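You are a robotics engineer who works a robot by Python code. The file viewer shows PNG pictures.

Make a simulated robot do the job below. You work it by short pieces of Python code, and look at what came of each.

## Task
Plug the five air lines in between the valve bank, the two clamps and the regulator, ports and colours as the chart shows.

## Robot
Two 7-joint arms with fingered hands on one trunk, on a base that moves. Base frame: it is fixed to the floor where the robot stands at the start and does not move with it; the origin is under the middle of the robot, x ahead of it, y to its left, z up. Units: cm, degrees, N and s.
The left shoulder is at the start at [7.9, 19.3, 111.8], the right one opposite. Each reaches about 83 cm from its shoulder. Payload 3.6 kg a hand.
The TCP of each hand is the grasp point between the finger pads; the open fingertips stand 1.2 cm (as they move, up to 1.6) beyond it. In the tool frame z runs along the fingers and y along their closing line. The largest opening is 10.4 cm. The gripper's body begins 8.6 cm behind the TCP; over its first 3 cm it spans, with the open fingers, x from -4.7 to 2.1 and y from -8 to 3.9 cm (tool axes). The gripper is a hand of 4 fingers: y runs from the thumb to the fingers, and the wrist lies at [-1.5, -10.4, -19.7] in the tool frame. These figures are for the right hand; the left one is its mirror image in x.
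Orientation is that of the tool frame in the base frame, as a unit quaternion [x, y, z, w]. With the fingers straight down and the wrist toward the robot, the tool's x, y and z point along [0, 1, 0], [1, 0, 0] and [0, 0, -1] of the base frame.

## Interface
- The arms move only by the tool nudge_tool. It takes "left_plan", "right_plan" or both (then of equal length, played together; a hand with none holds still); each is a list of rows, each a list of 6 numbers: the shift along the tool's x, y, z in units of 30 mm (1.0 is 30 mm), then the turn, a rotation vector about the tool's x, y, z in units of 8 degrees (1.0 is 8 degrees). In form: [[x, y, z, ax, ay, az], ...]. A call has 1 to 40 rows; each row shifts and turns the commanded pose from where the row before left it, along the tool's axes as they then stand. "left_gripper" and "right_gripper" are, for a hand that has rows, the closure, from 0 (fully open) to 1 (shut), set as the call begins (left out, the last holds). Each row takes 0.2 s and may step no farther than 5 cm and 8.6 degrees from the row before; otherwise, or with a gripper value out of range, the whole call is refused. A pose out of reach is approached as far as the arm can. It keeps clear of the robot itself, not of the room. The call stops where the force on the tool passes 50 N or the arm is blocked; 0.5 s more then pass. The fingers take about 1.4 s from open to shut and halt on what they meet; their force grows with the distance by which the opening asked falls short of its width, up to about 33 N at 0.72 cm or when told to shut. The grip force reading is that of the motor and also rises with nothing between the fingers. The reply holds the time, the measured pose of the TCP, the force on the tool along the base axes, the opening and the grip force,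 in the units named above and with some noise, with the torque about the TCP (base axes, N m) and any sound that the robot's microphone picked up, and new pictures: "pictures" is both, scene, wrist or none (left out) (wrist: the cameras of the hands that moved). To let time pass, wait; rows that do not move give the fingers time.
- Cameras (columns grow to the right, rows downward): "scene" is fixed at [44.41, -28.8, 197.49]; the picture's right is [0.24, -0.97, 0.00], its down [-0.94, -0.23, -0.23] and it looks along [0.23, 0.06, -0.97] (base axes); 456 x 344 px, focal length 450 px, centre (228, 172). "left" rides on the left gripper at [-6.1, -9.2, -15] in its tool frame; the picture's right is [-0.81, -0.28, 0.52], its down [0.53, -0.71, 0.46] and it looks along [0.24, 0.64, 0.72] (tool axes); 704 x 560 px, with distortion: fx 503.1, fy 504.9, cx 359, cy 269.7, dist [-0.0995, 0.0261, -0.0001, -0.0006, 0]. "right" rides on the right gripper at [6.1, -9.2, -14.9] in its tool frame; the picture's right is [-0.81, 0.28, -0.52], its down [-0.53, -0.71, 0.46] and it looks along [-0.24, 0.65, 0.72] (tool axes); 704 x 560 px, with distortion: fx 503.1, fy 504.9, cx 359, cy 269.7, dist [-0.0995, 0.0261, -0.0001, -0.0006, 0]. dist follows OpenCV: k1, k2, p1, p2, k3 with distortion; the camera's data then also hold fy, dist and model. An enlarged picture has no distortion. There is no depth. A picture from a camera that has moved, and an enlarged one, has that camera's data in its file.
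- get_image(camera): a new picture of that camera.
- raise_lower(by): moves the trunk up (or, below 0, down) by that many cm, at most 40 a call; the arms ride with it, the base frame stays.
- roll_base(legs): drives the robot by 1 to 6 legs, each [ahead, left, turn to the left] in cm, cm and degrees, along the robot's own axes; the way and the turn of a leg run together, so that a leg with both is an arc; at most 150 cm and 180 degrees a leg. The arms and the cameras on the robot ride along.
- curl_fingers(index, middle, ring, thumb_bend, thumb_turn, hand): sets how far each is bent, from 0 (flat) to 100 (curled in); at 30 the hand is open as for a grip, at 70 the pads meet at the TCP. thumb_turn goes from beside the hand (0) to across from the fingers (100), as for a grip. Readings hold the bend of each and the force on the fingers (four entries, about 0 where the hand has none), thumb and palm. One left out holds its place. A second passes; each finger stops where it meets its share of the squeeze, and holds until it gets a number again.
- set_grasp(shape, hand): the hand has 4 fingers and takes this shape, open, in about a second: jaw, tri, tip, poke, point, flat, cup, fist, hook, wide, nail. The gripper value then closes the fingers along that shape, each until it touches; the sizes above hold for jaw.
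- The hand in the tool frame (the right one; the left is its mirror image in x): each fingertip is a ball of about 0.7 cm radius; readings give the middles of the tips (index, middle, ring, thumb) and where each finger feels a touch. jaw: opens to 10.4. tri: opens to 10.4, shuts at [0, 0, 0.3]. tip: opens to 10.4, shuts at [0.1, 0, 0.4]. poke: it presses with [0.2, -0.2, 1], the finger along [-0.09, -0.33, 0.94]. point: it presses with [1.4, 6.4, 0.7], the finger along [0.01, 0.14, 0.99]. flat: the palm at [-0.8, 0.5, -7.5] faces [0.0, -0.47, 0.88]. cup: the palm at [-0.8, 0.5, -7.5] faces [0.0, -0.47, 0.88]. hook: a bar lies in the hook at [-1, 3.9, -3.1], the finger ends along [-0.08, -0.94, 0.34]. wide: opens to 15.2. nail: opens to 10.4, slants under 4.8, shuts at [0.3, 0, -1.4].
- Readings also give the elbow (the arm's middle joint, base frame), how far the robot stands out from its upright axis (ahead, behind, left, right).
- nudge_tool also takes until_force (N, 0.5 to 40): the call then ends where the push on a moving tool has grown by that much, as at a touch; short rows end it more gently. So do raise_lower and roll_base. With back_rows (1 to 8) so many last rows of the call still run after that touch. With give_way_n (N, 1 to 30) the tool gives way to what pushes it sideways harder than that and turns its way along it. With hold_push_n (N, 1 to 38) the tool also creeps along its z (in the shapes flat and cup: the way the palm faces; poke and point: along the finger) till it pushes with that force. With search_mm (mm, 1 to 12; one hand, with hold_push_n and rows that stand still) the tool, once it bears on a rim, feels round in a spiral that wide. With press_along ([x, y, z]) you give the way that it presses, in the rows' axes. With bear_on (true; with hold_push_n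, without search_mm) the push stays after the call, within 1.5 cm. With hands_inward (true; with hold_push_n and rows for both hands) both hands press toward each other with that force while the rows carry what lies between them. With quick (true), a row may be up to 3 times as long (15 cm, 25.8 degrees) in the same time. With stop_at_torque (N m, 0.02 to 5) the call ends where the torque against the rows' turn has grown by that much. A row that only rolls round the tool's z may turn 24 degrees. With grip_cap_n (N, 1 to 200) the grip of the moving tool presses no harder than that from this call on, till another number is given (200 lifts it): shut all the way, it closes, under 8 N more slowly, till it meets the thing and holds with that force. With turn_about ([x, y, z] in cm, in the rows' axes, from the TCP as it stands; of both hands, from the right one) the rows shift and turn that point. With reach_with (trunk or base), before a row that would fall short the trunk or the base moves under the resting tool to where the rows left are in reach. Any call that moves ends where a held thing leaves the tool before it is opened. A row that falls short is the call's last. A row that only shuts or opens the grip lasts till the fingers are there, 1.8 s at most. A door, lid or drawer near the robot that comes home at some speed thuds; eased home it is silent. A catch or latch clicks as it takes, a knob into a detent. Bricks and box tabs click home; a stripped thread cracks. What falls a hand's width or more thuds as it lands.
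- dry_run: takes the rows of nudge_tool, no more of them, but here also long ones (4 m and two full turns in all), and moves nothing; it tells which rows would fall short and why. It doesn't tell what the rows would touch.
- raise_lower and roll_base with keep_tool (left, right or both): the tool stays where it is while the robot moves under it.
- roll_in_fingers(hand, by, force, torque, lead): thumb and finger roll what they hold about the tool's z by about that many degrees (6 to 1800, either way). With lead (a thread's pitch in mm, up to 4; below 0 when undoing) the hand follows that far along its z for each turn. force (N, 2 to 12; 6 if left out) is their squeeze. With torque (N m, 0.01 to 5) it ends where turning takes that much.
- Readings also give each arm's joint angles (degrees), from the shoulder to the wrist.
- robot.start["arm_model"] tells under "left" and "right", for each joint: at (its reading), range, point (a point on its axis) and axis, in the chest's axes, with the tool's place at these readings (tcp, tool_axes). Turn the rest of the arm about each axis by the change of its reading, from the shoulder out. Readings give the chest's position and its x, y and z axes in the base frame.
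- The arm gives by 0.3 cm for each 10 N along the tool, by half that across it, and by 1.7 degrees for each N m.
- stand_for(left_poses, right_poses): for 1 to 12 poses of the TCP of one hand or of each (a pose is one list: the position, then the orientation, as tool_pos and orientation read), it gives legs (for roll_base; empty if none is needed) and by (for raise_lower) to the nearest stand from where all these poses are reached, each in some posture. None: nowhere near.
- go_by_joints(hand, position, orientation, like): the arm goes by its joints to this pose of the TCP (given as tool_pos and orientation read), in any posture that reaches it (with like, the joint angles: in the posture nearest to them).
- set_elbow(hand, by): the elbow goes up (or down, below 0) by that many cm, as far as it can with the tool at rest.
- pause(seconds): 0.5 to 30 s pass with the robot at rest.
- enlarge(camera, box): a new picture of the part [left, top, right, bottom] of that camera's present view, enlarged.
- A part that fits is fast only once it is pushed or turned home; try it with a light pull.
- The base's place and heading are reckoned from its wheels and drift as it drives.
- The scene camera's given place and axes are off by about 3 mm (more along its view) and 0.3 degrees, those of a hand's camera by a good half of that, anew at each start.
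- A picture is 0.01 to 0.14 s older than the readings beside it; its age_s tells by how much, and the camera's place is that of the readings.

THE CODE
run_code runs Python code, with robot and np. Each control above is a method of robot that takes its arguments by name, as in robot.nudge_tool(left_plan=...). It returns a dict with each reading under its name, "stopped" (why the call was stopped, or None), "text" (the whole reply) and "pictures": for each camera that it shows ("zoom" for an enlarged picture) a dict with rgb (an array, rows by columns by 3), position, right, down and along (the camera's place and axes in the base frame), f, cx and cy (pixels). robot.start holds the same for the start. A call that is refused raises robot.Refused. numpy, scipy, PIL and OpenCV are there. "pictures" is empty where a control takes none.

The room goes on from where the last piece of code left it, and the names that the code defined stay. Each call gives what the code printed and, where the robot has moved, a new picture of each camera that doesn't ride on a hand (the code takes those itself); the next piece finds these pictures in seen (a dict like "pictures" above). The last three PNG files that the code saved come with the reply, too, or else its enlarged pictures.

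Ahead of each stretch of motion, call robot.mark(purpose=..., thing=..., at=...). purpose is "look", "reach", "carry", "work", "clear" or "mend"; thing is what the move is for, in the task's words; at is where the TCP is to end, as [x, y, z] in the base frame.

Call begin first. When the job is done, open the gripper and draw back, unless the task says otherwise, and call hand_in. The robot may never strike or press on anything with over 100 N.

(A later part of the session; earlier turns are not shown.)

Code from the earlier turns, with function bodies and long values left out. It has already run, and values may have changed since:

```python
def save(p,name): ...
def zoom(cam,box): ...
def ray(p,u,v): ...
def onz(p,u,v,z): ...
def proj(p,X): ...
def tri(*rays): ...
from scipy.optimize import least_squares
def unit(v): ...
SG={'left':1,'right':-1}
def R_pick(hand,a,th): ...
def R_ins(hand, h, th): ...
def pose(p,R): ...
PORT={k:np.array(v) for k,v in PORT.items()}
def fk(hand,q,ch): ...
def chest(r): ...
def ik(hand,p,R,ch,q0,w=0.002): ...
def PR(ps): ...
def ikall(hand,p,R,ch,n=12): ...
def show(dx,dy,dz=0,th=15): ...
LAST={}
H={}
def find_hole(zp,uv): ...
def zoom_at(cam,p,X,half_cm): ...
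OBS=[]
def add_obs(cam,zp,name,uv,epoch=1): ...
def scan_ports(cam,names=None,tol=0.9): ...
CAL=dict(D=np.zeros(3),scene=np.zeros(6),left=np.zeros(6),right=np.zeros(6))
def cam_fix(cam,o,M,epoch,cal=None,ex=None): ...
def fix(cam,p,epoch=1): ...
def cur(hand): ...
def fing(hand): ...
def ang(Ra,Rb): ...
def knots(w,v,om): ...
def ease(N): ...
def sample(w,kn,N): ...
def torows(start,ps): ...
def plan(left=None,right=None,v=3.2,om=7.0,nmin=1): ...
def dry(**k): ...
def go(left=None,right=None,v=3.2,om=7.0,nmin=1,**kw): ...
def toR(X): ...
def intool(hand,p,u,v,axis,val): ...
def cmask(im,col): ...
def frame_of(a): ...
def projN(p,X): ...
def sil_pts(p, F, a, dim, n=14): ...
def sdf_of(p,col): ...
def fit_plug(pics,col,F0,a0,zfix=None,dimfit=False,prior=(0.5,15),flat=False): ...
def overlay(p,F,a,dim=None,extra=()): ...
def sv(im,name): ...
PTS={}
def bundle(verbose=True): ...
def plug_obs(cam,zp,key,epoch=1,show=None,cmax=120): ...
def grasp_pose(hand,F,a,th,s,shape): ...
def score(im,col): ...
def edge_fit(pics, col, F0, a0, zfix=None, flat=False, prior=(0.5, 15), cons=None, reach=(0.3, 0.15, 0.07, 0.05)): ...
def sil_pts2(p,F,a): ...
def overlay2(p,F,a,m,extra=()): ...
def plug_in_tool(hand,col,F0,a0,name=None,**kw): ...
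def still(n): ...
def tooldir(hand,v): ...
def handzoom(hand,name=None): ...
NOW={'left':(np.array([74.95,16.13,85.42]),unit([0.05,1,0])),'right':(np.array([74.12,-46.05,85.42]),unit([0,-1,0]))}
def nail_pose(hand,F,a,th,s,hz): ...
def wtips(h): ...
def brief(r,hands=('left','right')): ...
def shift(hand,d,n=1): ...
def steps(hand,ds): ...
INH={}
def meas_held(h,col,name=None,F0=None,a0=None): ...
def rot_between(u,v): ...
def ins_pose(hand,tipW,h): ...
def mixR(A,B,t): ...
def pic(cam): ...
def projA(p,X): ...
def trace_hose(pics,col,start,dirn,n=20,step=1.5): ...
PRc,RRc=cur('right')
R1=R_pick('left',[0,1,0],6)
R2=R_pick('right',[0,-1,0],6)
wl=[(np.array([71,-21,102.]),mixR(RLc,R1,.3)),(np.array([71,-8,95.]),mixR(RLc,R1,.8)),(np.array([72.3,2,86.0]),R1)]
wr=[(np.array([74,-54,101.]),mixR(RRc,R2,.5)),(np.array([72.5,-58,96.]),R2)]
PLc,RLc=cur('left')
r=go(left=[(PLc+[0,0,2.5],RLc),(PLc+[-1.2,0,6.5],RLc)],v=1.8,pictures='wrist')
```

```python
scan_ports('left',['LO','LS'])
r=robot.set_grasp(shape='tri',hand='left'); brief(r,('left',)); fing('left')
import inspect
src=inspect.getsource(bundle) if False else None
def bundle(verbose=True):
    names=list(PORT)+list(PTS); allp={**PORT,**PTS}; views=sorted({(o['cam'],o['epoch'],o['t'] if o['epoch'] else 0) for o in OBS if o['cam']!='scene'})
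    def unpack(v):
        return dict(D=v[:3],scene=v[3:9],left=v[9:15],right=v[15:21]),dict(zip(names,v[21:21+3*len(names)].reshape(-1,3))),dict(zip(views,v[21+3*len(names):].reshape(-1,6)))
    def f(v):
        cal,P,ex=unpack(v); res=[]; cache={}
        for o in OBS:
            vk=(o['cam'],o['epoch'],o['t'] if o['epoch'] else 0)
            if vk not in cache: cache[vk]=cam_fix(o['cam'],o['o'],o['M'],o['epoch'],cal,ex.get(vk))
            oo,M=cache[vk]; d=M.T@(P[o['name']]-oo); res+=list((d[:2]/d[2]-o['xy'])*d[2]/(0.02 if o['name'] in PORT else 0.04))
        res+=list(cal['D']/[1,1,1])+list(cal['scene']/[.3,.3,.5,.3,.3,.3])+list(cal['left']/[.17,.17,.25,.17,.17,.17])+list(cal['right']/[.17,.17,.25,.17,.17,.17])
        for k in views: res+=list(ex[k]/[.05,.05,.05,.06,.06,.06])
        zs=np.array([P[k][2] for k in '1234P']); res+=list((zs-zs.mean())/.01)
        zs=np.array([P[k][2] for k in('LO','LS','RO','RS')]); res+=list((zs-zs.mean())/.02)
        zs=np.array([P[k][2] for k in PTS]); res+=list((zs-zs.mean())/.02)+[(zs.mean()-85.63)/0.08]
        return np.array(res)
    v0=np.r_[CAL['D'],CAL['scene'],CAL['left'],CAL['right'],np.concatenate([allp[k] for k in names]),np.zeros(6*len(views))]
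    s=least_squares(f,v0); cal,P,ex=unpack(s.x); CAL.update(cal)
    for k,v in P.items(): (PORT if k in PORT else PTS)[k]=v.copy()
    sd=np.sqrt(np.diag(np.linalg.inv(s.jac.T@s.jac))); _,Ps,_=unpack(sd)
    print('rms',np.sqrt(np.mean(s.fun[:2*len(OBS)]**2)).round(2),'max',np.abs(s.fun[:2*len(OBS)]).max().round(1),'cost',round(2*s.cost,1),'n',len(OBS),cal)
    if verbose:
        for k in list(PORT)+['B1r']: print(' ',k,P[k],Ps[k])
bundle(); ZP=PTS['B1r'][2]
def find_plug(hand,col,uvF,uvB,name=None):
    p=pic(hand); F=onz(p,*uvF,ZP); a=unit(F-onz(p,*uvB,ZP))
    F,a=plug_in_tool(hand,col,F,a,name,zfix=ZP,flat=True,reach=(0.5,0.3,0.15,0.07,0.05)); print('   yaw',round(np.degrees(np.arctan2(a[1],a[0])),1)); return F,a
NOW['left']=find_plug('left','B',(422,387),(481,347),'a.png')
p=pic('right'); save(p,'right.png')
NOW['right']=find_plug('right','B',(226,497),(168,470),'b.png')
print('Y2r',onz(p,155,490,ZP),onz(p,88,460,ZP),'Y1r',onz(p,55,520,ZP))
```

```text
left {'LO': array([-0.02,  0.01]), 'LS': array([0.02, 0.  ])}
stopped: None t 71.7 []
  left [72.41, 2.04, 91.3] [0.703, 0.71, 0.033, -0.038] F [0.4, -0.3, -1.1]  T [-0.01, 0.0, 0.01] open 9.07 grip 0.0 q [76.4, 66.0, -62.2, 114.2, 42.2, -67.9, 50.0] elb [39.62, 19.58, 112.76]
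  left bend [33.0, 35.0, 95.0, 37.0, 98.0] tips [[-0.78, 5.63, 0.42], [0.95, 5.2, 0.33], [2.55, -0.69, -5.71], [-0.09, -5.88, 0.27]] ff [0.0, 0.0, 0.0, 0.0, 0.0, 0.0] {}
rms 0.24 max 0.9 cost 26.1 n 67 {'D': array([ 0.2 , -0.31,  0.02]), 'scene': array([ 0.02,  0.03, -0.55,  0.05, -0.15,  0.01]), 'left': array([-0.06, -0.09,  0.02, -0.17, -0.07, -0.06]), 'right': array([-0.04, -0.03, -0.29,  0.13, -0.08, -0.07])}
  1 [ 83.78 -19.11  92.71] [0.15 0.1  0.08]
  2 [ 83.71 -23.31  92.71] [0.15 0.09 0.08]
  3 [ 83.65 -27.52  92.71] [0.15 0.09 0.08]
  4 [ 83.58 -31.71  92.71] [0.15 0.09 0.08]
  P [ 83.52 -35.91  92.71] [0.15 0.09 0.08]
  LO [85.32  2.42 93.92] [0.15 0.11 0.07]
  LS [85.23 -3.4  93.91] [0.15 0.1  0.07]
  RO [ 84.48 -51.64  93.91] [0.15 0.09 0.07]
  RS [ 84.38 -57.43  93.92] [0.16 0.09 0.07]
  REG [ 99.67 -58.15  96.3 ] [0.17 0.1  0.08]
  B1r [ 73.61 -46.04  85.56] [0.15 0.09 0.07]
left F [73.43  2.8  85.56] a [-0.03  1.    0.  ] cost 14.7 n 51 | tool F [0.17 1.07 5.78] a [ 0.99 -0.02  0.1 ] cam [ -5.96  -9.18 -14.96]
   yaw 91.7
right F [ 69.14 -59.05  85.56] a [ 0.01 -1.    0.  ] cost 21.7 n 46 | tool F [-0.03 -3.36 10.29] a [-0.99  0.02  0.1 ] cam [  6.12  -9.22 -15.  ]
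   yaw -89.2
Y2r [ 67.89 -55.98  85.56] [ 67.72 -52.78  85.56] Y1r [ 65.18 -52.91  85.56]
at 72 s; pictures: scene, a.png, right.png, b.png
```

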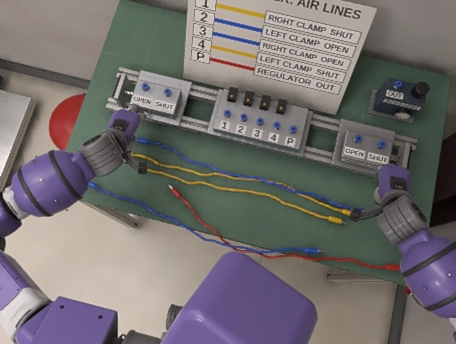

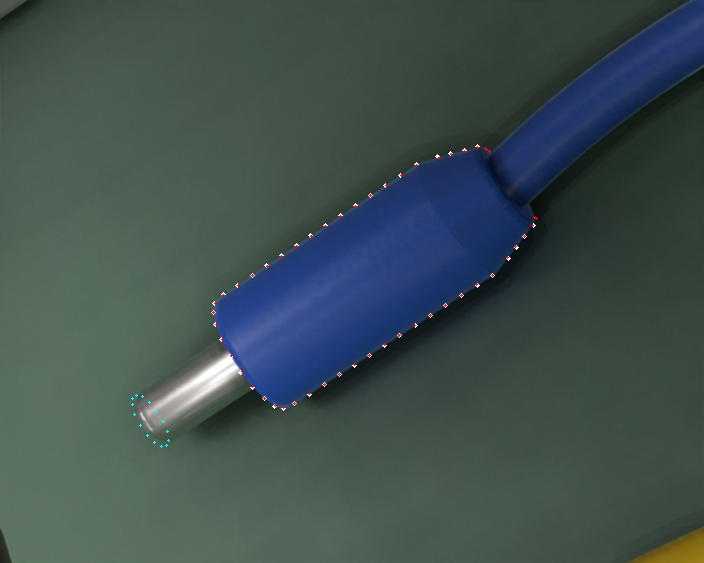

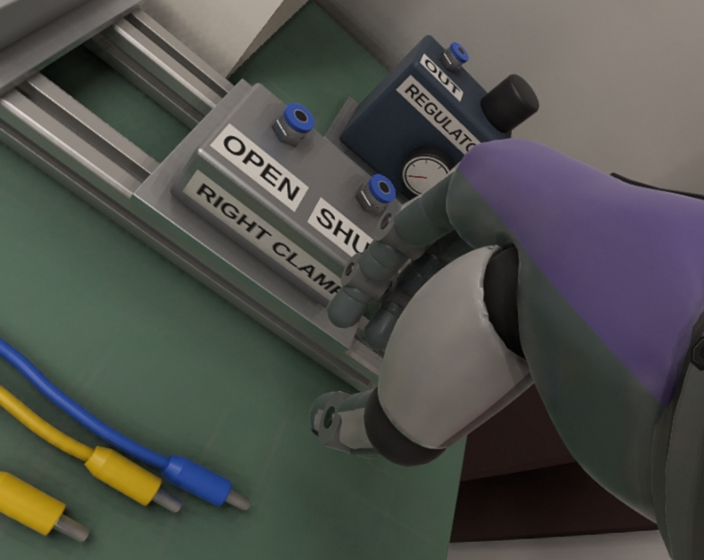

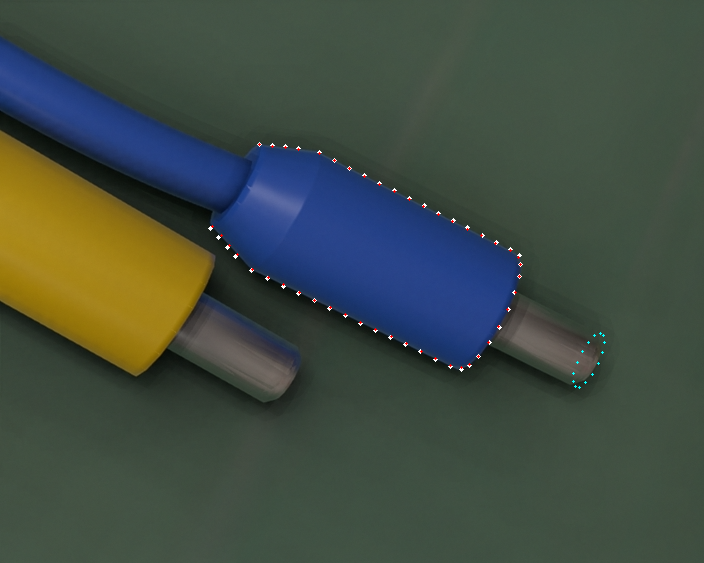

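```python
STEM=1.28
def tri_pose(hand,F,a,th,s,hz):
    R=R_pick(hand,a,th); G=F-unit([a[0],a[1],0])*s; G=np.array([G[0],G[1],85.0+hz])
    return G-R@np.array([0,0,0.35]),R
g=tri_pose('left',*NOW['left'],1,1.6,1.2)
robot.mark(purpose='reach',thing='left plug of the blue air line',at=[float(x) for x in g[0]])
PLc,RLc=cur('left')
r=go(left=[(g[0]+[-0.5,0,4],mixR(RLc,g[1],.7)),g],v=0.9,nmin=9,left_gripper=0.77,until_force=6); fing('left'); wtips('left')
r=robot.nudge_tool(left_plan=still(5),hold_push_n=5); brief(r,('left',)); fing('left'); wtips('left')
F,a=plug_in_tool('left','B',*NOW['left'],'left.png',zfix=ZP,flat=True)
```

```text
stopped: None t 74.9 []
  left [73.45, 1.1, 86.76] [0.698, 0.716, 0.009, -0.007] F [-0.1, -0.1, -0.3]  T [-0.01, 0.02, -0.03] open 2.45 grip 0.1 q [72.9, 63.4, -65.0, 108.2, 39.1, -59.0, 53.5] elb [40.15, 19.17, 110.9]
   left err [-0.03 -0.1   0.21] 0.43 rows 9
  left bend [60.0, 61.0, 95.0, 61.0, 100.0] tips [[-0.91, 1.85, 0.45], [0.91, 1.9, 0.4], [2.55, -0.69, -5.71], [0.0, -1.91, 0.27]] ff [0.0, 0.0, 0.0, 0.1, 0.1, 0.0] {}
  left index [75.32  0.25 86.3 ] thumb [71.54  1.06 86.48] touch []
stopped: None t 76.0 []
  left [73.59, 1.09, 86.29] [0.698, 0.716, 0.009, -0.007] F [1.2, 0.2, 5.4] [-0.26, 0.17, 1.85] T [-0.05, 0.09, 0.0] open 2.56 grip 0.1 q [72.4, 63.0, -65.1, 107.4, 38.5, -58.4, 53.6] elb [40.03, 18.99, 110.79]
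  left bend [61.0, 61.0, 95.0, 60.0, 100.0] tips [[-0.91, 1.85, 0.45], [0.91, 1.9, 0.4], [2.55, -0.69, -5.71], [-0.05, -2.0, 0.31]] ff [0.8, 0.1, 0.0, 0.1, 4.7, 0.0] {'left_touch': [[-1.3, 1.98, 1.07], None, None, [-0.4, -2.3, 1.18]]}
  left index [75.46  0.24 85.83] thumb [71.59  1.   85.97] touch [array([75.61, -0.13, 85.2 ]), array([71.3 ,  0.66, 85.09])]
left F [73.52  2.76 85.56] a [-0.04  1.    0.  ] cost 3.8 n 36 | tool F [ 1.66 -0.03  0.77] a [ 1.   -0.01  0.02] cam [ -5.95  -9.05 -14.88]
at 76 s; pictures: scene, left.png
```

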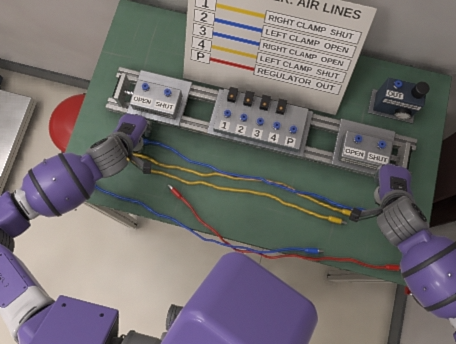

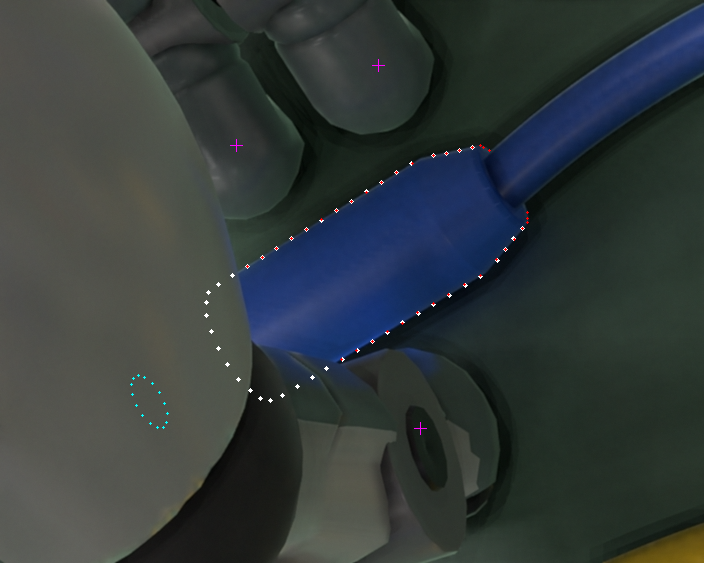

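```python
r=robot.nudge_tool(left_plan=still(8),left_gripper=1.0,grip_cap_n=6,hold_push_n=4); brief(r,('left',)); fing('left'); wtips('left')
F,a=plug_in_tool('left','B',F,a,'left.png',zfix=ZP,flat=True)
P,R=cur('left'); INH['left']=(R.T@(F-P),R.T@a)
```

```text
stopped: None t 77.9 []
  left [73.58, 1.12, 86.26] [0.698, 0.716, 0.009, -0.007] F [-0.4, -1.0, 3.7] [-1.17, 0.08, 4.19] T [0.0, 0.02, -0.02] open 0.65 grip 6.2 q [72.3, 63.1, -65.0, 107.7, 38.5, -58.4, 53.7] elb [39.81, 18.73, 110.64]
  left bend [68.0, 69.0, 99.0, 66.0, 100.0] tips [[-0.79, 0.89, 0.39], [0.79, 0.84, 0.38], [2.5, -0.7, -6.23], [0.08, -1.44, 0.31]] ff [2.5, 3.8, 0.1, 0.0, 9.3, 0.0] {'left_touch': [[-0.87, 0.38, 0.49], [0.83, 0.28, 0.6], None, [-0.08, -1.13, 0.63]]}
  left index [74.49  0.36 85.86] thumb [72.14  1.17 85.95] touch [array([73.98,  0.27, 85.75]), array([73.84,  1.97, 85.68]), array([72.45,  1.03, 85.62])]
left F [73.16  2.74 85.56] a [-0.08  1.    0.  ] cost 5.2 n 29 | tool F [ 1.61 -0.38  0.74] a [ 1.   -0.06  0.02] cam [ -6.01  -9.13 -14.99]
at 78 s; pictures: scene, left.png
```

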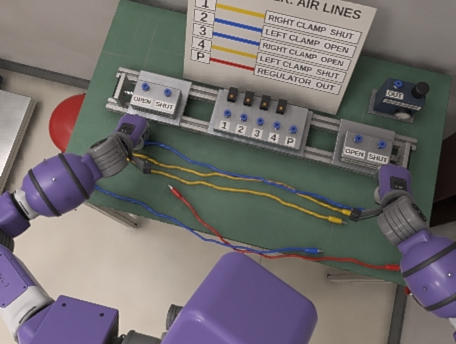

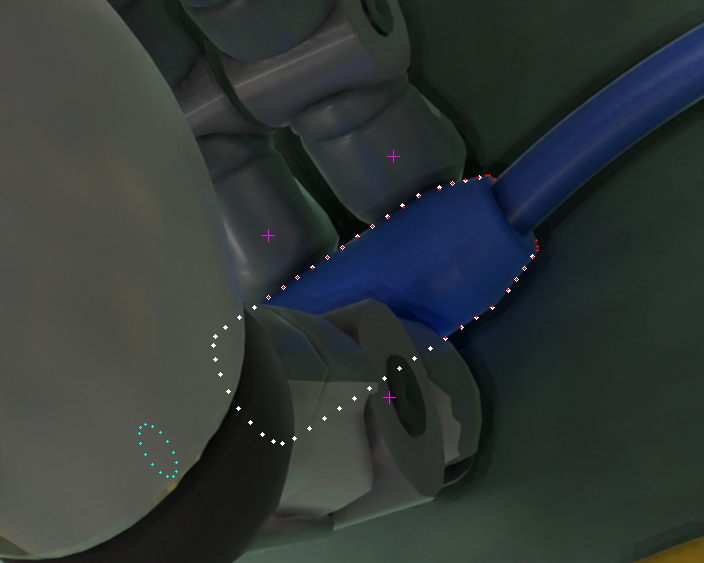

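```python
robot.mark(purpose='carry',thing='left plug of the blue air line to port 3',at=[float(x) for x in PORT['3']+[0,0,2]])
def meas_held(h,col,name=None,F0=None,a0=None,extra_pics=(),sy=0.06):
    P,R=cur(h); T=np.array(LAST[h+'_fingertips'])
    if F0 is None: F0,a0=P+R@INH[h][0],R@INH[h][1]
    def yat(Ft,at,x): return (Ft+at*(x-Ft[0])/at[0])[1]
    def cons(F,a):
        Ft,at=R.T@(F-P),R.T@a; d=[yat(Ft,at,T[i][0])-T[i][1] for i in(0,1,3)]
        return [((d[0]+d[1])/2+d[2])/2/sy,(d[0]-d[1])/0.15]
    p=robot.get_image(camera=h)['pictures'][h]; zp=fix(h,zoom_at(h,p,F0-a0*1.5,3.5)); pics=[zp]+list(extra_pics)
    F,a,m,c=edge_fit(pics,col,F0,a0,cons=cons,reach=(0.4,0.25,0.12,0.07,0.05))
    if name: sv(overlay2(zp,F,a,m[0],extra=[P+R@t for t in T]),name)
    Ft,at=R.T@(F-P),R.T@a; INH[h]=(Ft,at); G=Ft-at*Ft[0]/at[0]
    print('  ',h,'F',F,'a',a,'cost',c,'| s',round(Ft[0]/at[0],2),'G',G,'theta',round(np.degrees(np.arctan2(at[2],abs(at[0]))),1),'side',round(np.degrees(np.arcsin(at[1])),1))
    return F,a,m
meas_held('left','B')
r=robot.nudge_tool(left_plan=steps('left',[(0,0,.8)]*4)); brief(r,('left',)); fing('left'); meas_held('left','B'); handzoom('left','a.png')
r=robot.pause(seconds=2); brief(r,('left',)); fing('left'); meas_held('left','B'); _=handzoom('left','b.png')
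```

```text
left F [73.49  2.51 85.07] a [ 0.1   0.95 -0.28] cost 22.5 | s 1.45 G [ 0.   -0.24  0.78] theta 17.9 side 6.9
stopped: None t 79.1 []
  left [73.52, 1.23, 89.29] [0.698, 0.716, 0.009, -0.007] F [-0.1, 0.0, -0.6]  T [0.0, 0.01, 0.03] open 0.71 grip 5.8 q [74.7, 64.4, -63.2, 110.2, 41.9, -62.0, 52.2] elb [40.08, 19.36, 111.43]
  left bend [68.0, 69.0, 100.0, 66.0, 100.0] tips [[-0.83, 0.95, 0.44], [0.89, 0.74, 0.37], [2.52, -0.41, -6.54], [0.08, -1.44, 0.31]] ff [2.7, 3.3, 0.0, 0.1, 6.1, 0.0] {'left_touch': [[-0.89, 0.53, 0.44], [0.79, 0.37, 0.42], None, [0.03, -0.93, 0.39]]}
   left F [73.08  2.82 88.38] a [-0.1   0.99 -0.01] cost 6.4 | s 1.59 G [ 0.   -0.28  0.89] theta 2.0 side -4.4
stopped: None t 81.1 []
  left [73.52, 1.23, 89.26] [0.698, 0.716, 0.009, -0.007] F [-0.1, -0.8, -0.8] [-0.08, -0.16, -0.19] T [0.02, 0.0, -0.01] open 0.58 grip 6.2 q [74.7, 64.3, -63.2, 110.2, 41.9, -62.0, 52.2] elb [40.08, 19.36, 111.43]
  left bend [68.0, 69.0, 100.0, 67.0, 100.0] tips [[-0.83, 0.95, 0.44], [0.89, 0.74, 0.37], [2.52, -0.41, -6.54], [0.08, -1.44, 0.31]] ff [2.3, 3.3, 0.1, 0.1, 5.8, 0.0] {'left_touch': [[-0.87, 0.37, 0.52], [0.82, 0.3, 0.51], None, [0.05, -0.85, 0.39]]}
   left F [73.01  2.84 88.45] a [-0.14  0.99  0.06] cost 2.9 | s 1.61 G [ 0.   -0.29  0.9 ] theta -2.1 side -6.4
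at 81 s; pictures: scene, a.png, b.png
```

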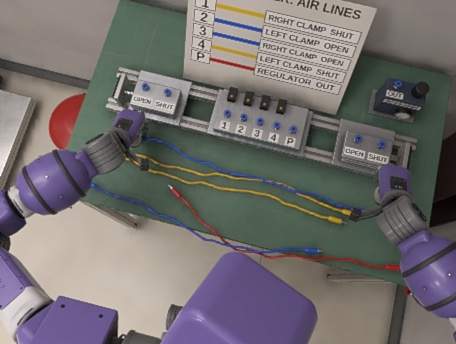

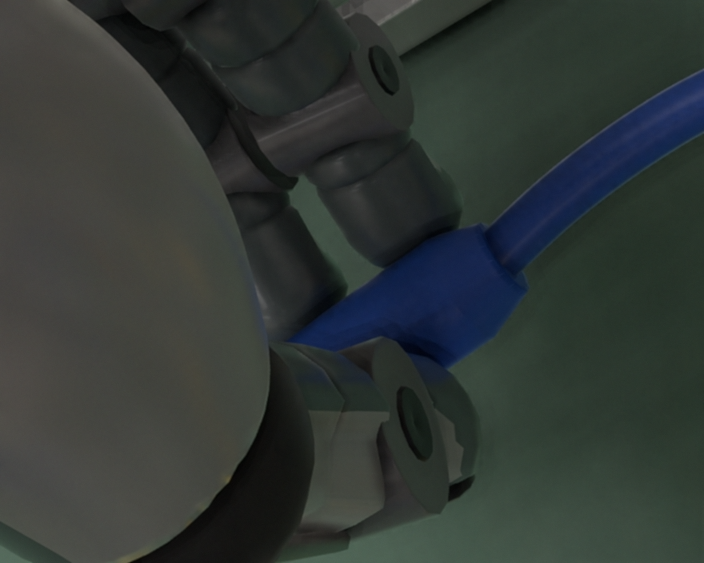

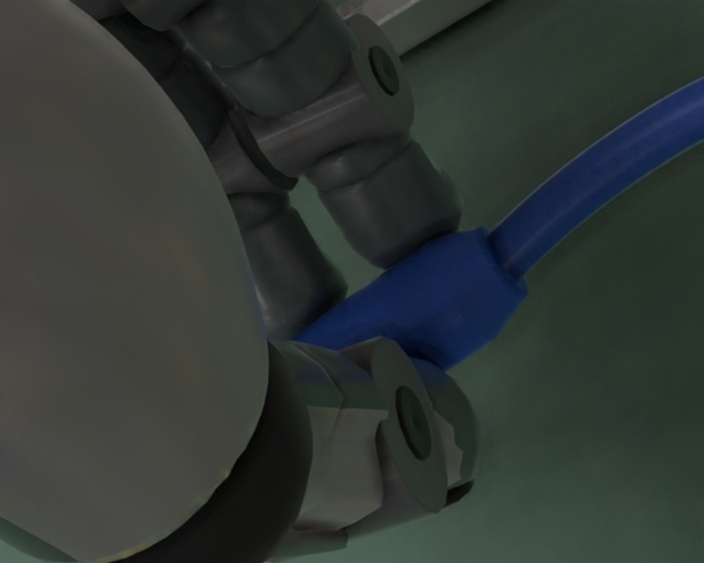

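```python
robot.mark(purpose='reach',thing='right plug of the blue air line',at=[71.5,-57.5,86.3])
R2=R_pick('right',[0,-1,0],1)
r=go(right=[(np.array([69.7,-58.8,89.5]),R2),(np.array([69.6,-58.85,86.55]),R2)],v=1.8,until_force=5); fing('right'); wtips('right')
r=robot.nudge_tool(right_plan=steps('right',[(0.7,0,0),(1.0,0,0),(1.0,0,0),(0.6,0,0)]),until_force=5); brief(r,('right',)); fing('right'); wtips('right'); fing('left')
save(pic('right'),'right.png'); handzoom('right','a.png'); _=handzoom('left','b.png')
```

```text
stopped: None t 85.6 []
  right [69.52, -58.82, 86.63] [0.705, 0.709, -0.01, 0.006] F [0.0, -0.3, -0.3]  T [0.01, 0.02, 0.0] open 2.87 grip 0.0 q [97.3, 74.3, -97.7, 112.8, 41.4, -46.2, 59.5] elb [37.36, -75.61, 117.2]
   right err [-0.08  0.03  0.08] 0.55 rows 9
  right bend [60.0, 60.0, 95.0, 59.0, 100.0] tips [[0.87, 1.99, 0.46], [-0.92, 2.04, 0.28], [-2.5, -0.62, -5.51], [-0.06, -2.1, 0.25]] ff [0.0, 0.0, 0.0, 0.0, 0.0, 0.1] {}
  right index [ 71.5  -57.95  86.14] thumb [ 67.42 -58.9   86.39] touch []
stopped: None t 87.4 []
  right [73.0, -58.95, 86.7] [0.705, 0.709, -0.006, 0.004] F [-1.5, 0.4, 0.6]  T [-0.01, -0.06, 0.0] open 2.84 grip 0.0 q [98.7, 69.2, -98.1, 104.8, 45.9, -44.3, 55.8] elb [39.87, -74.18, 117.02]
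  right bend [60.0, 61.0, 95.0, 59.0, 100.0] tips [[0.87, 1.99, 0.46], [-0.87, 1.97, 0.35], [-2.5, -0.62, -5.51], [0.01, -2.14, 0.27]] ff [0.1, 1.6, 0.1, 0.1, 0.1, 0.0] {'right_touch': [None, [-0.87, 5.0, -1.99], None, None]}
  right index [ 74.98 -58.08  86.22] thumb [ 70.86 -58.96  86.44] touch [array([ 78.01, -59.76,  88.69])]
  left bend [68.0, 69.0, 100.0, 66.0, 100.0] tips [[-0.87, 0.98, 0.39], [0.81, 0.82, 0.48], [2.52, -0.41, -6.54], [0.08, -1.44, 0.31]] ff [2.1, 4.4, 0.0, 0.1, 6.6, 0.0] {'left_touch': [[-0.92, 0.4, 0.49], [0.77, 0.35, 0.56], None, [-0.01, -0.83, 0.4]]}
at 87 s; pictures: scene, right.png, a.png, b.png
```

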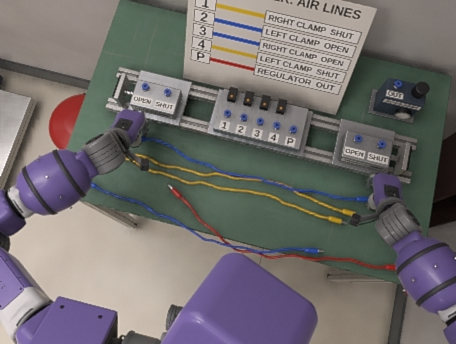

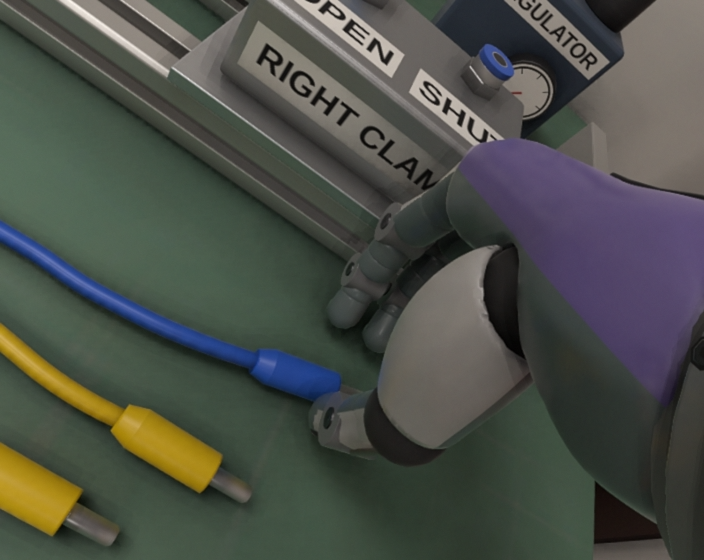

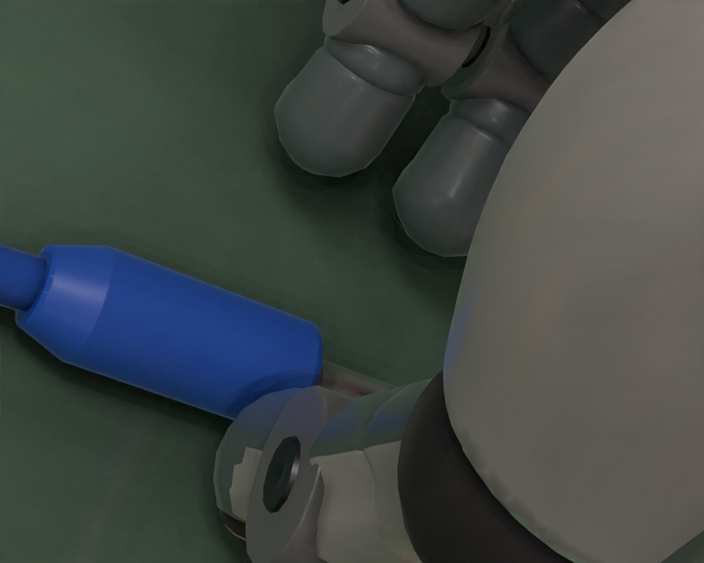

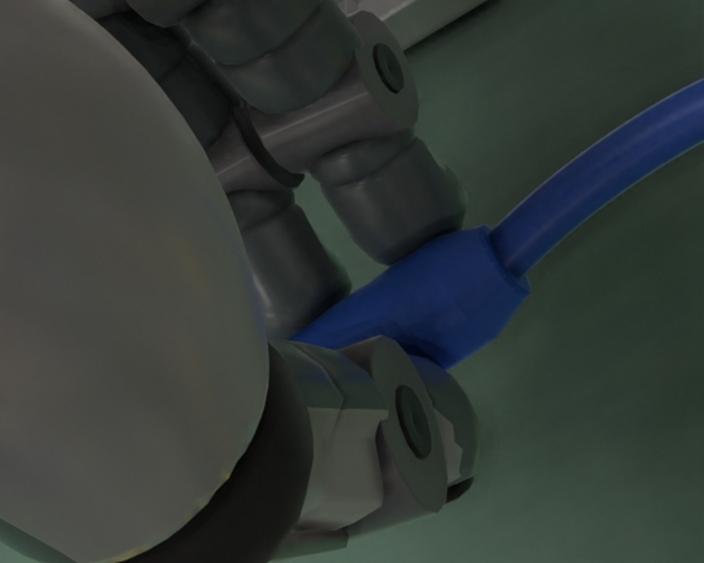

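```python
NOW['right']=find_plug('right','B',(337,386),(253,361),'a.png')
g=tri_pose('right',*NOW['right'],1,1.6,1.25); print(g[0])
PRc,RRc=cur('right')
r=go(right=[(PRc+[-0.7,0.15,0.1],mixR(RRc,g[1],.3)),g],v=0.8,om=4,right_gripper=0.765,until_force=6); fing('right'); wtips('right')
r=robot.nudge_tool(right_plan=still(5),hold_push_n=5); brief(r,('right',)); fing('right'); wtips('right')
F,a=plug_in_tool('right','B',*NOW['right'],'right.png',zfix=ZP,flat=True)
```

```text
right F [ 72.23 -58.73  85.56] a [ 0.19 -0.98  0.  ] cost 7.8 n 39 | tool F [ 0.24 -0.77  1.14] a [-0.98  0.18  0.01] cam [  6.38  -9.35 -14.89]
   yaw -79.0
[ 71.92 -57.15  86.6 ]
stopped: None t 89.3 []
  right [71.95, -57.06, 86.53] [0.637, 0.771, -0.006, 0.008] F [0.2, -0.2, -0.7]  T [0.0, 0.0, -0.02] open 2.28 grip 0.1 q [99.0, 70.2, -99.0, 106.2, 50.2, -39.1, 44.3] elb [39.49, -74.47, 117.09]
   right err [ 0.03  0.09 -0.07] 0.19 rows 7
  right bend [61.0, 60.0, 95.0, 62.0, 100.0] tips [[0.9, 1.87, 0.42], [-0.88, 1.9, 0.43], [-2.49, -0.7, -5.54], [-0.01, -1.99, 0.34]] ff [0.0, 0.0, 0.1, 0.0, 0.0, 0.0] {}
  right index [ 73.62 -55.83  86.09] thumb [ 70.   -57.45  86.19] touch []
stopped: None t 90.8 []
  right [71.94, -57.06, 86.24] [0.637, 0.77, -0.008, 0.006] F [-0.8, -0.7, 4.9] [-0.28, -0.21, 3.65] T [-0.03, 0.13, -0.02] open 2.31 grip 0.1 q [98.5, 69.9, -99.0, 105.9, 49.9, -39.0, 44.5] elb [39.71, -74.43, 116.96]
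  right bend [61.0, 60.0, 95.0, 62.0, 100.0] tips [[0.9, 1.87, 0.42], [-0.88, 1.9, 0.43], [-2.49, -0.7, -5.54], [-0.06, -2.03, 0.3]] ff [0.1, 0.1, 0.0, 0.0, 4.7, 0.1] {'right_touch': [None, None, None, [0.31, -2.39, 1.23]]}
  right index [ 73.61 -55.83  85.79] thumb [ 69.96 -57.51  85.95] touch [array([ 69.53, -57.23,  85.02])]
right F [ 72.2  -58.69  85.56] a [ 0.04 -1.    0.  ] cost 29.8 n 35 | tool F [-1.63 -0.05  0.71] a [-0.99 -0.15  0.02] cam [  6.04  -9.34 -15.03]
at 91 s; pictures: scene, a.png, right.png
```

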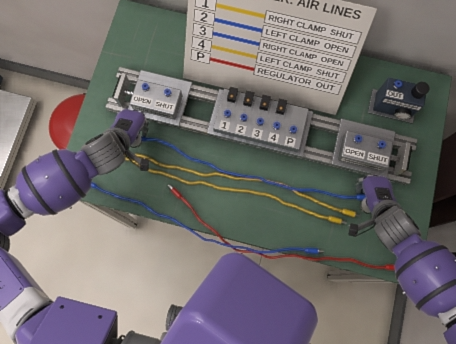

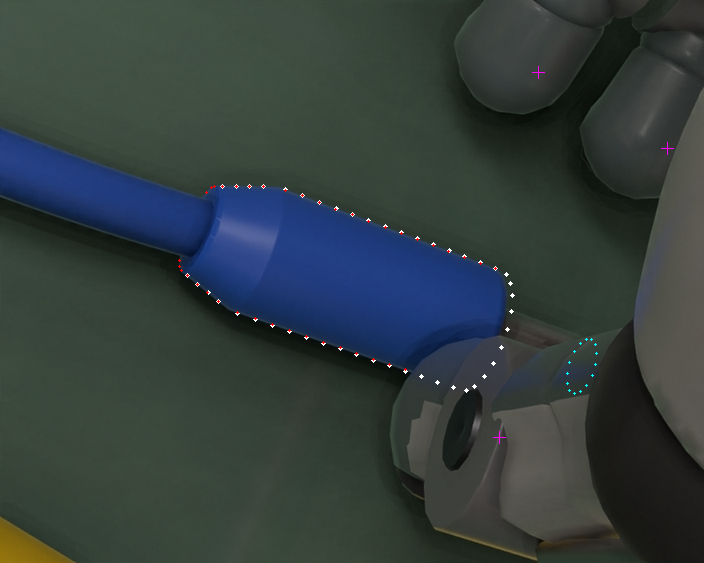

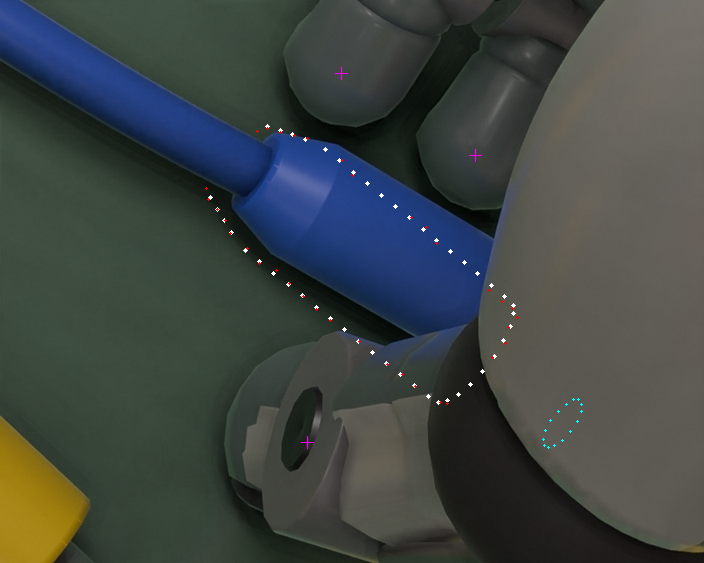

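```python
P,R=cur('right')
F,a=plug_in_tool('right','B',P+R@np.array([-1.9,0.5,0.7]),R@unit([-1,0.05,0.02]),'right.png',zfix=ZP,flat=True,reach=(0.5,0.3,0.15,0.07,0.05))
```

```text
right F [ 72.81 -58.87  85.56] a [ 0.21 -0.98  0.  ] cost 4.5 n 34 | tool F [-1.93  0.51  0.72] a [-1.    0.02  0.02] cam [  6.04  -9.34 -15.03]
at 91 s; pictures: right.png
```

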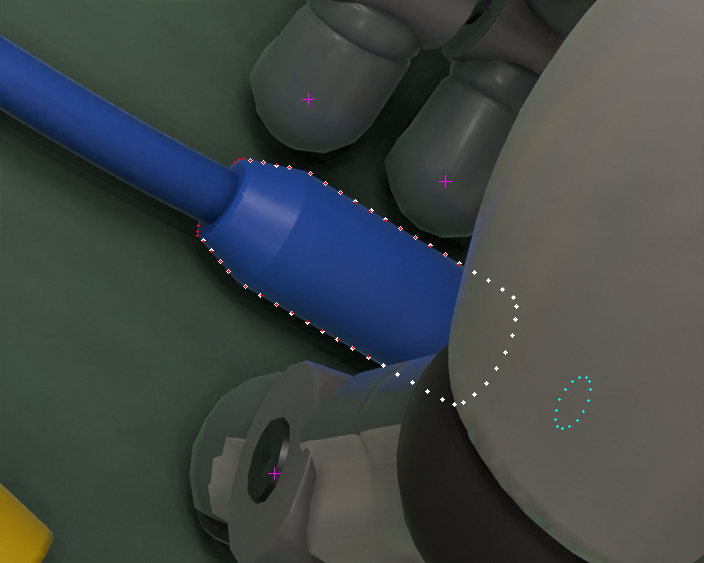

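```python
r=robot.nudge_tool(right_plan=[[-0.06,0.08,-0.04,0,0,0],[-0.055,0.08,0.03,0,0,0]]+still(2),hold_push_n=4); brief(r,('right',)); fing('right'); wtips('right')
F,a=plug_in_tool('right','B',F,a,zfix=ZP,flat=True)
r=robot.nudge_tool(right_plan=still(8),right_gripper=1.0,grip_cap_n=6,hold_push_n=4); brief(r,('right',)); fing('right'); wtips('right')
F,a=plug_in_tool('right','B',F,a,'right.png',zfix=ZP,flat=True,reach=(0.5,0.3,0.15,0.07,0.05))
P,R=cur('right'); INH['right']=(R.T@(F-P),R.T@a)
if min(LAST['right_finger forces'][i] for i in(0,1,4))>1:
    robot.mark(purpose='carry',thing='blue air line for port 3 and RIGHT CLAMP OPEN',at=[float(x) for x in PORT['RO']+[0,0,2]])
    r=robot.nudge_tool(right_plan=steps('right',[(0,0,.8)]*4)); brief(r,('right',)); fing('right'); meas_held('right','B','a.png'); fing('left'); meas_held('left','B','b.png')
```

```text
stopped: None t 92.1 []
  right [72.39, -57.32, 86.1] [0.637, 0.77, -0.007, 0.005] F [-0.2, -0.5, 4.2] [-1.52, 0.17, 4.97] T [0.03, 0.02, 0.02] open 2.57 grip 0.1 q [98.7, 69.3, -98.9, 104.5, 51.1, -38.5, 43.4] elb [39.44, -74.31, 116.82]
  right bend [61.0, 61.0, 95.0, 60.0, 100.0] tips [[0.9, 1.87, 0.42], [-0.88, 1.9, 0.43], [-2.49, -0.7, -5.54], [-0.01, -2.06, 0.32]] ff [1.4, 0.9, 0.1, 0.0, 1.7, 0.0] {'right_touch': [[1.26, 1.83, 1.23], [-0.88, 1.71, 1.21], None, [0.39, -2.27, 1.22]]}
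  right index [ 74.06 -56.09  85.66] thumb [ 70.37 -57.72  85.79] touch [array([ 73.95, -55.76,  84.84]), array([ 74.23, -57.88,  84.9 ]), array([ 70.09, -57.38,  84.88])]
right F [ 72.79 -58.68  85.56] a [ 0.21 -0.98  0.  ] cost 7.9 n 35 | tool F [-1.4   0.14  0.56] a [-1.    0.02  0.02] cam [  6.29  -9.28 -15.11]
stopped: None t 94.4 []
  right [72.42, -57.39, 86.38] [0.638, 0.77, -0.007, 0.007] F [0.0, -0.6, 2.8] [-0.68, -0.13, 4.68] T [-0.02, 0.01, -0.05] open 0.56 grip 6.2 q [98.6, 69.5, -98.7, 104.7, 51.0, -38.6, 43.3] elb [39.33, -74.31, 117.07]
  right bend [68.0, 68.0, 100.0, 68.0, 100.0] tips [[1.0, 1.02, 0.33], [-0.81, 0.9, 0.41], [-2.48, -0.65, -6.4], [0.0, -1.33, 0.28]] ff [2.8, 4.9, 0.0, 0.0, 8.6, 0.0] {'right_touch': [[0.86, 0.56, 0.54], [-0.79, 0.39, 0.57], None, [0.03, -0.98, 0.54]]}
  right index [ 73.24 -56.22  86.03] thumb [ 71.11 -57.64  86.1 ] touch [array([ 72.81, -56.45,  85.82]), array([ 72.95, -58.1 ,  85.82]), array([ 71.45, -57.55,  85.84])]
right F [ 72.66 -58.75  85.56] a [ 0.14 -0.99  0.  ] cost 4.9 n 27 | tool F [-1.37 -0.01  0.85] a [-1.   -0.04  0.02] cam [  6.18  -9.21 -14.9 ]
stopped: None t 95.6 []
  right [72.36, -57.39, 89.25] [0.637, 0.77, -0.006, 0.006] F [0.0, 0.4, 0.1]  T [-0.03, 0.03, 0.01] open 0.59 grip 6.3 q [101.4, 71.3, -96.9, 107.3, 55.1, -42.3, 40.4] elb [39.04, -74.91, 118.05]
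  right bend [68.0, 68.0, 100.0, 68.0, 100.0] tips [[1.0, 1.02, 0.33], [-0.81, 0.9, 0.41], [-2.54, -0.43, -6.6], [-0.02, -1.44, 0.31]] ff [2.3, 4.1, 0.0, 0.0, 6.3, 0.0] {'right_touch': [[0.89, 0.55, 0.46], [-0.9, 0.31, 0.6], None, [0.02, -0.79, 0.51]]}
   right F [ 72.33 -58.62  88.92] a [ 0.12 -0.99 -0.02] cost 14.2 | s 1.2 G [ 0.   -0.18  0.3 ] theta 2.3 side -4.0
  left bend [68.0, 69.0, 100.0, 67.0, 100.0] tips [[-0.87, 0.98, 0.39], [0.93, 0.79, 0.37], [2.52, -0.41, -6.54], [0.13, -1.25, 0.26]] ff [2.8, 3.5, 0.0, 0.0, 6.3, 0.1] {'left_touch': [[-0.98, 0.35, 0.51], [0.86, 0.36, 0.54], None, [0.11, -0.92, 0.49]]}
   left F [73.06  2.91 88.39] a [-0.13  0.99  0.07] cost 2.9 | s 1.79 G [ 0.   -0.2   0.89] theta -2.8 side -6.0
at 96 s; pictures: scene, right.png, a.png, b.png
```

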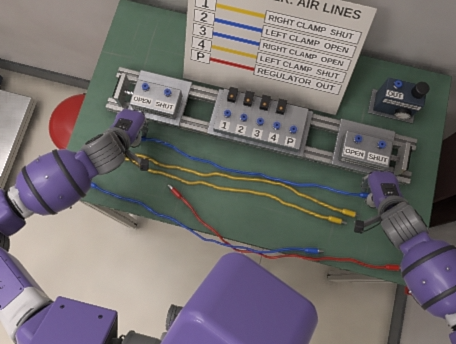

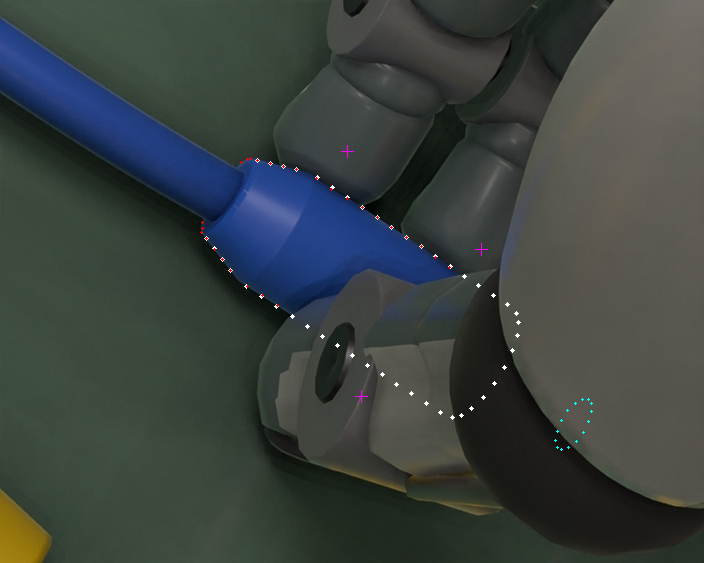

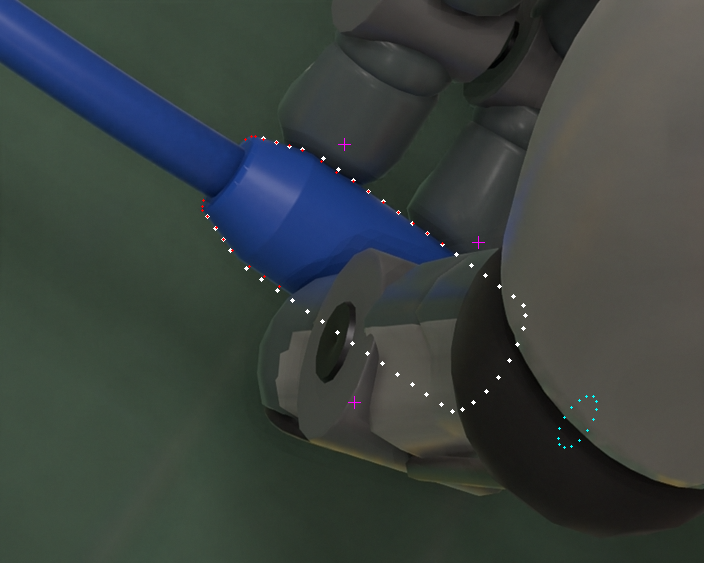

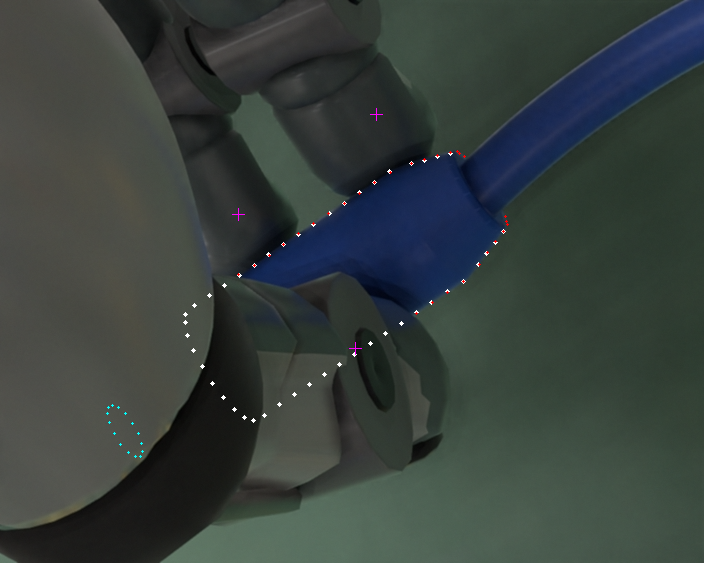

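```python
for i in range(4):
    p=robot.get_image(camera='left')['pictures']['left']; print(p['position'],p['along'].round(4).tolist())
o,d=ray(fix('left',H['left']),612,8); print('chart top right',o+d*(-46.3-o[1])/d[1])
for h,s,side in(('left',1.65,-5),('right',1.3,-4)):
    at=unit([SG[h],np.tan(np.radians(side)),0]); INH[h]=(np.array([0,-0.24,0.55])+at*s,at)
def carry_plan(kl,kr,hl,hr,xb=90.5):
    eL=ins_pose('left',PORT[kl]+[0,0,2.2],hl); eR=ins_pose('right',PORT[kr]+[0,0,2.2],hr)
    return eL,eR
eL,eR=carry_plan('3','RO',15,25); print(eL[0],eR[0])
PLc,RLc=cur('left'); PRc,RRc=cur('right')
mL=ins_pose('left',[0,0,0],40)[1]; mR=ins_pose('right',[0,0,0],45)[1]
wl=[(PLc+[0,-1.5,8],mixR(RLc,mL,.15)),(np.array([79,-7,107.]),mixR(RLc,mL,.6)),(np.array([90,-19,110.]),mL),(np.array([90.5,-27,105.]),mixR(mL,eL[1],.6)),eL]
wr=[(PRc+[0,1.5,8],mixR(RRc,mR,.15)),(np.array([79,-55,107.]),mixR(RRc,mR,.6)),(np.array([90,-53,110.]),mR),(np.array([90.5,-51.5,105.]),mixR(mR,eR[1],.6)),eR]
dry(left=wl,right=wr,v=3,om=6)
```

```text
[ 64.31  -5.42 104.03] [0.6391, 0.2778, -0.7172]
[ 64.31  -5.42 104.03] [0.6391, 0.2778, -0.7172]
[ 64.31  -5.42 104.03] [0.6391, 0.2778, -0.7172]
[ 64.31  -5.42 104.03] [0.6391, 0.2778, -0.7172]
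chart top right [106.87 -46.3  112.07]
[ 83.18 -27.14  97.86] [ 84.08 -52.08  98.71]
27 rows: every row is in reach
left fingertips at the last pose, as now bent (base frame): [[83.7, -26.4, 98.9], [83.8, -26.3, 97.1], [76.8, -25.6, 95.4], [83.1, -28.5, 97.7]]
right fingertips at the last pose, as now bent (base frame): [[84.9, -52.8, 99.8], [84.9, -52.8, 98.0], [78.1, -54.7, 96.3], [83.9, -50.7, 98.7]]
at 96 s; pictures: scene
```

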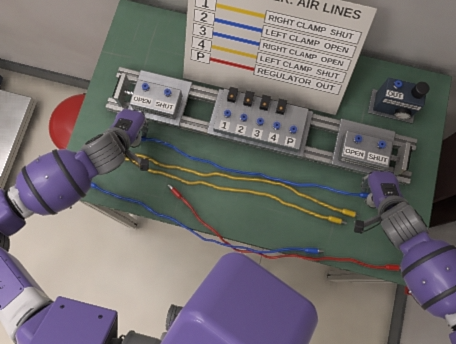

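```python
wl[2]=(np.array([91,-19,110.]),mL); wl[3]=(np.array([91.5,-27,105.]),wl[3][1]); wr[2]=(np.array([91,-53,110.]),mR); wr[3]=(np.array([91.5,-51.5,105.]),wr[3][1])
r=go(left=wl,right=wr,v=2.6,om=5.5,pictures='both'); fing('left'); fing('right')
save(r['pictures']['left'],'left.png'); save(r['pictures']['right'],'right.png')
save(zoom('scene',[200,60,400,210]),'a.png')
```

```text
stopped: stopped in row 10 (right hand): the held thing left the tool; the commanded pose is now the measured one t 98.0 ['heard: thud, thud']
  left [74.6, -2.47, 102.02] [0.603, 0.756, -0.072, 0.243] F [0.4, -0.1, -1.1]  T [0.0, 0.01, -0.01] open 0.53 grip 6.4 q [71.3, 73.9, -49.8, 121.6, 45.8, -50.0, 77.6] elb [36.16, 21.52, 115.15]
  right [73.58, -55.56, 101.79] [0.699, 0.674, 0.224, -0.079] F [0.3, 0.5, -0.7]  T [0.01, -0.01, 0.0] open 0.01 grip 4.6 q [103.1, 82.5, -86.3, 114.2, 68.6, -31.9, 52.7] elb [33.32, -76.7, 120.03]
   left err [-8.58 24.67  4.16] 78.15 rows 30
   right err [-10.5   -3.48   3.08] 80.36 rows 30
clock: 98.0
left_tool_pos: [74.6, -2.47, 102.02]
left_orientation: [0.603, 0.756, -0.072, 0.243]
left_contact_force: [0.4, -0.1, -1.1]
left_torque: [0.0, 0.01, -0.01]
left_opening: 0.53
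left_finger_force: 6.4
left_shape: tri
left_bend: [71.0, 71.0, 100.0, 68.0, 100.0]
left_finger forces: [0.0, 0.1, 0.0, 0.0, 0.0, 0.0]
left_fingertips: [[-0.82, 0.52, 0.29], [0.98, 0.37, 0.24], [2.52, -0.41, -6.54], [-0.01, -0.57, 0.14]]
left_joint angles: [71.3, 73.9, -49.8, 121.6, 45.8, -50.0, 77.6]
left_elbow: [36.16, 21.52, 115.15]
right_tool_pos: [73.58, -55.56, 101.79]
right_orientation: [0.699, 0.674, 0.224, -0.079]
right_contact_force: [0.3, 0.5, -0.7]
right_torque: [0.01, -0.01, 0.0]
right_opening: 0.01
right_finger_force: 4.6
right_shape: tri
right_bend: [70.0, 71.0, 96.0, 70.0, 100.0]
right_finger forces: [0.0, 0.0, 0.0, 0.0, 0.0, 0.0]
right_fingertips: [[0.91, 0.58, 0.41], [-0.77, 0.42, 0.4], [-2.52, -0.68, -5.57], [0.0, -0.66, 0.35]]
right_joint angles: [103.1, 82.5, -86.3, 114.2, 68.6, -31.9, 52.7]
right_elbow: [33.32, -76.7, 120.03]
left joints allow a turn about the tool's z of: [20.0, -120.0]
right joints allow a turn about the tool's z of: [150.0, 0.0]
trunk travel left (down, up): [-44.1, 9.5]
robot x, y, heading: [20.84, -26.61, -0.3]
stands out: [57.4, 26.0, 55.9, 56.2]
chest position: [24.95, -26.82, 122.01]
chest axes: [[0.9114, -0.004, -0.4115], [0.0043, 1.0, -0.0003], [0.4115, -0.0015, 0.9114]]
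heard: thud, thud
stopped in row 10 (right hand): the held thing left the tool; the commanded pose is now the measured one
  left bend [71.0, 71.0, 100.0, 68.0, 100.0] tips [[-0.82, 0.52, 0.29], [0.98, 0.37, 0.24], [2.52, -0.41, -6.54], [-0.01, -0.57, 0.14]] ff [0.0, 0.1, 0.0, 0.0, 0.0, 0.0] {}
  right bend [70.0, 71.0, 96.0, 70.0, 100.0] tips [[0.91, 0.58, 0.41], [-0.77, 0.42, 0.4], [-2.52, -0.68, -5.57], [0.0, -0.66, 0.35]] ff [0.0, 0.0, 0.0, 0.0, 0.0, 0.0] {}
at 98 s; pictures: scene, left.png, right.png, a.png
```

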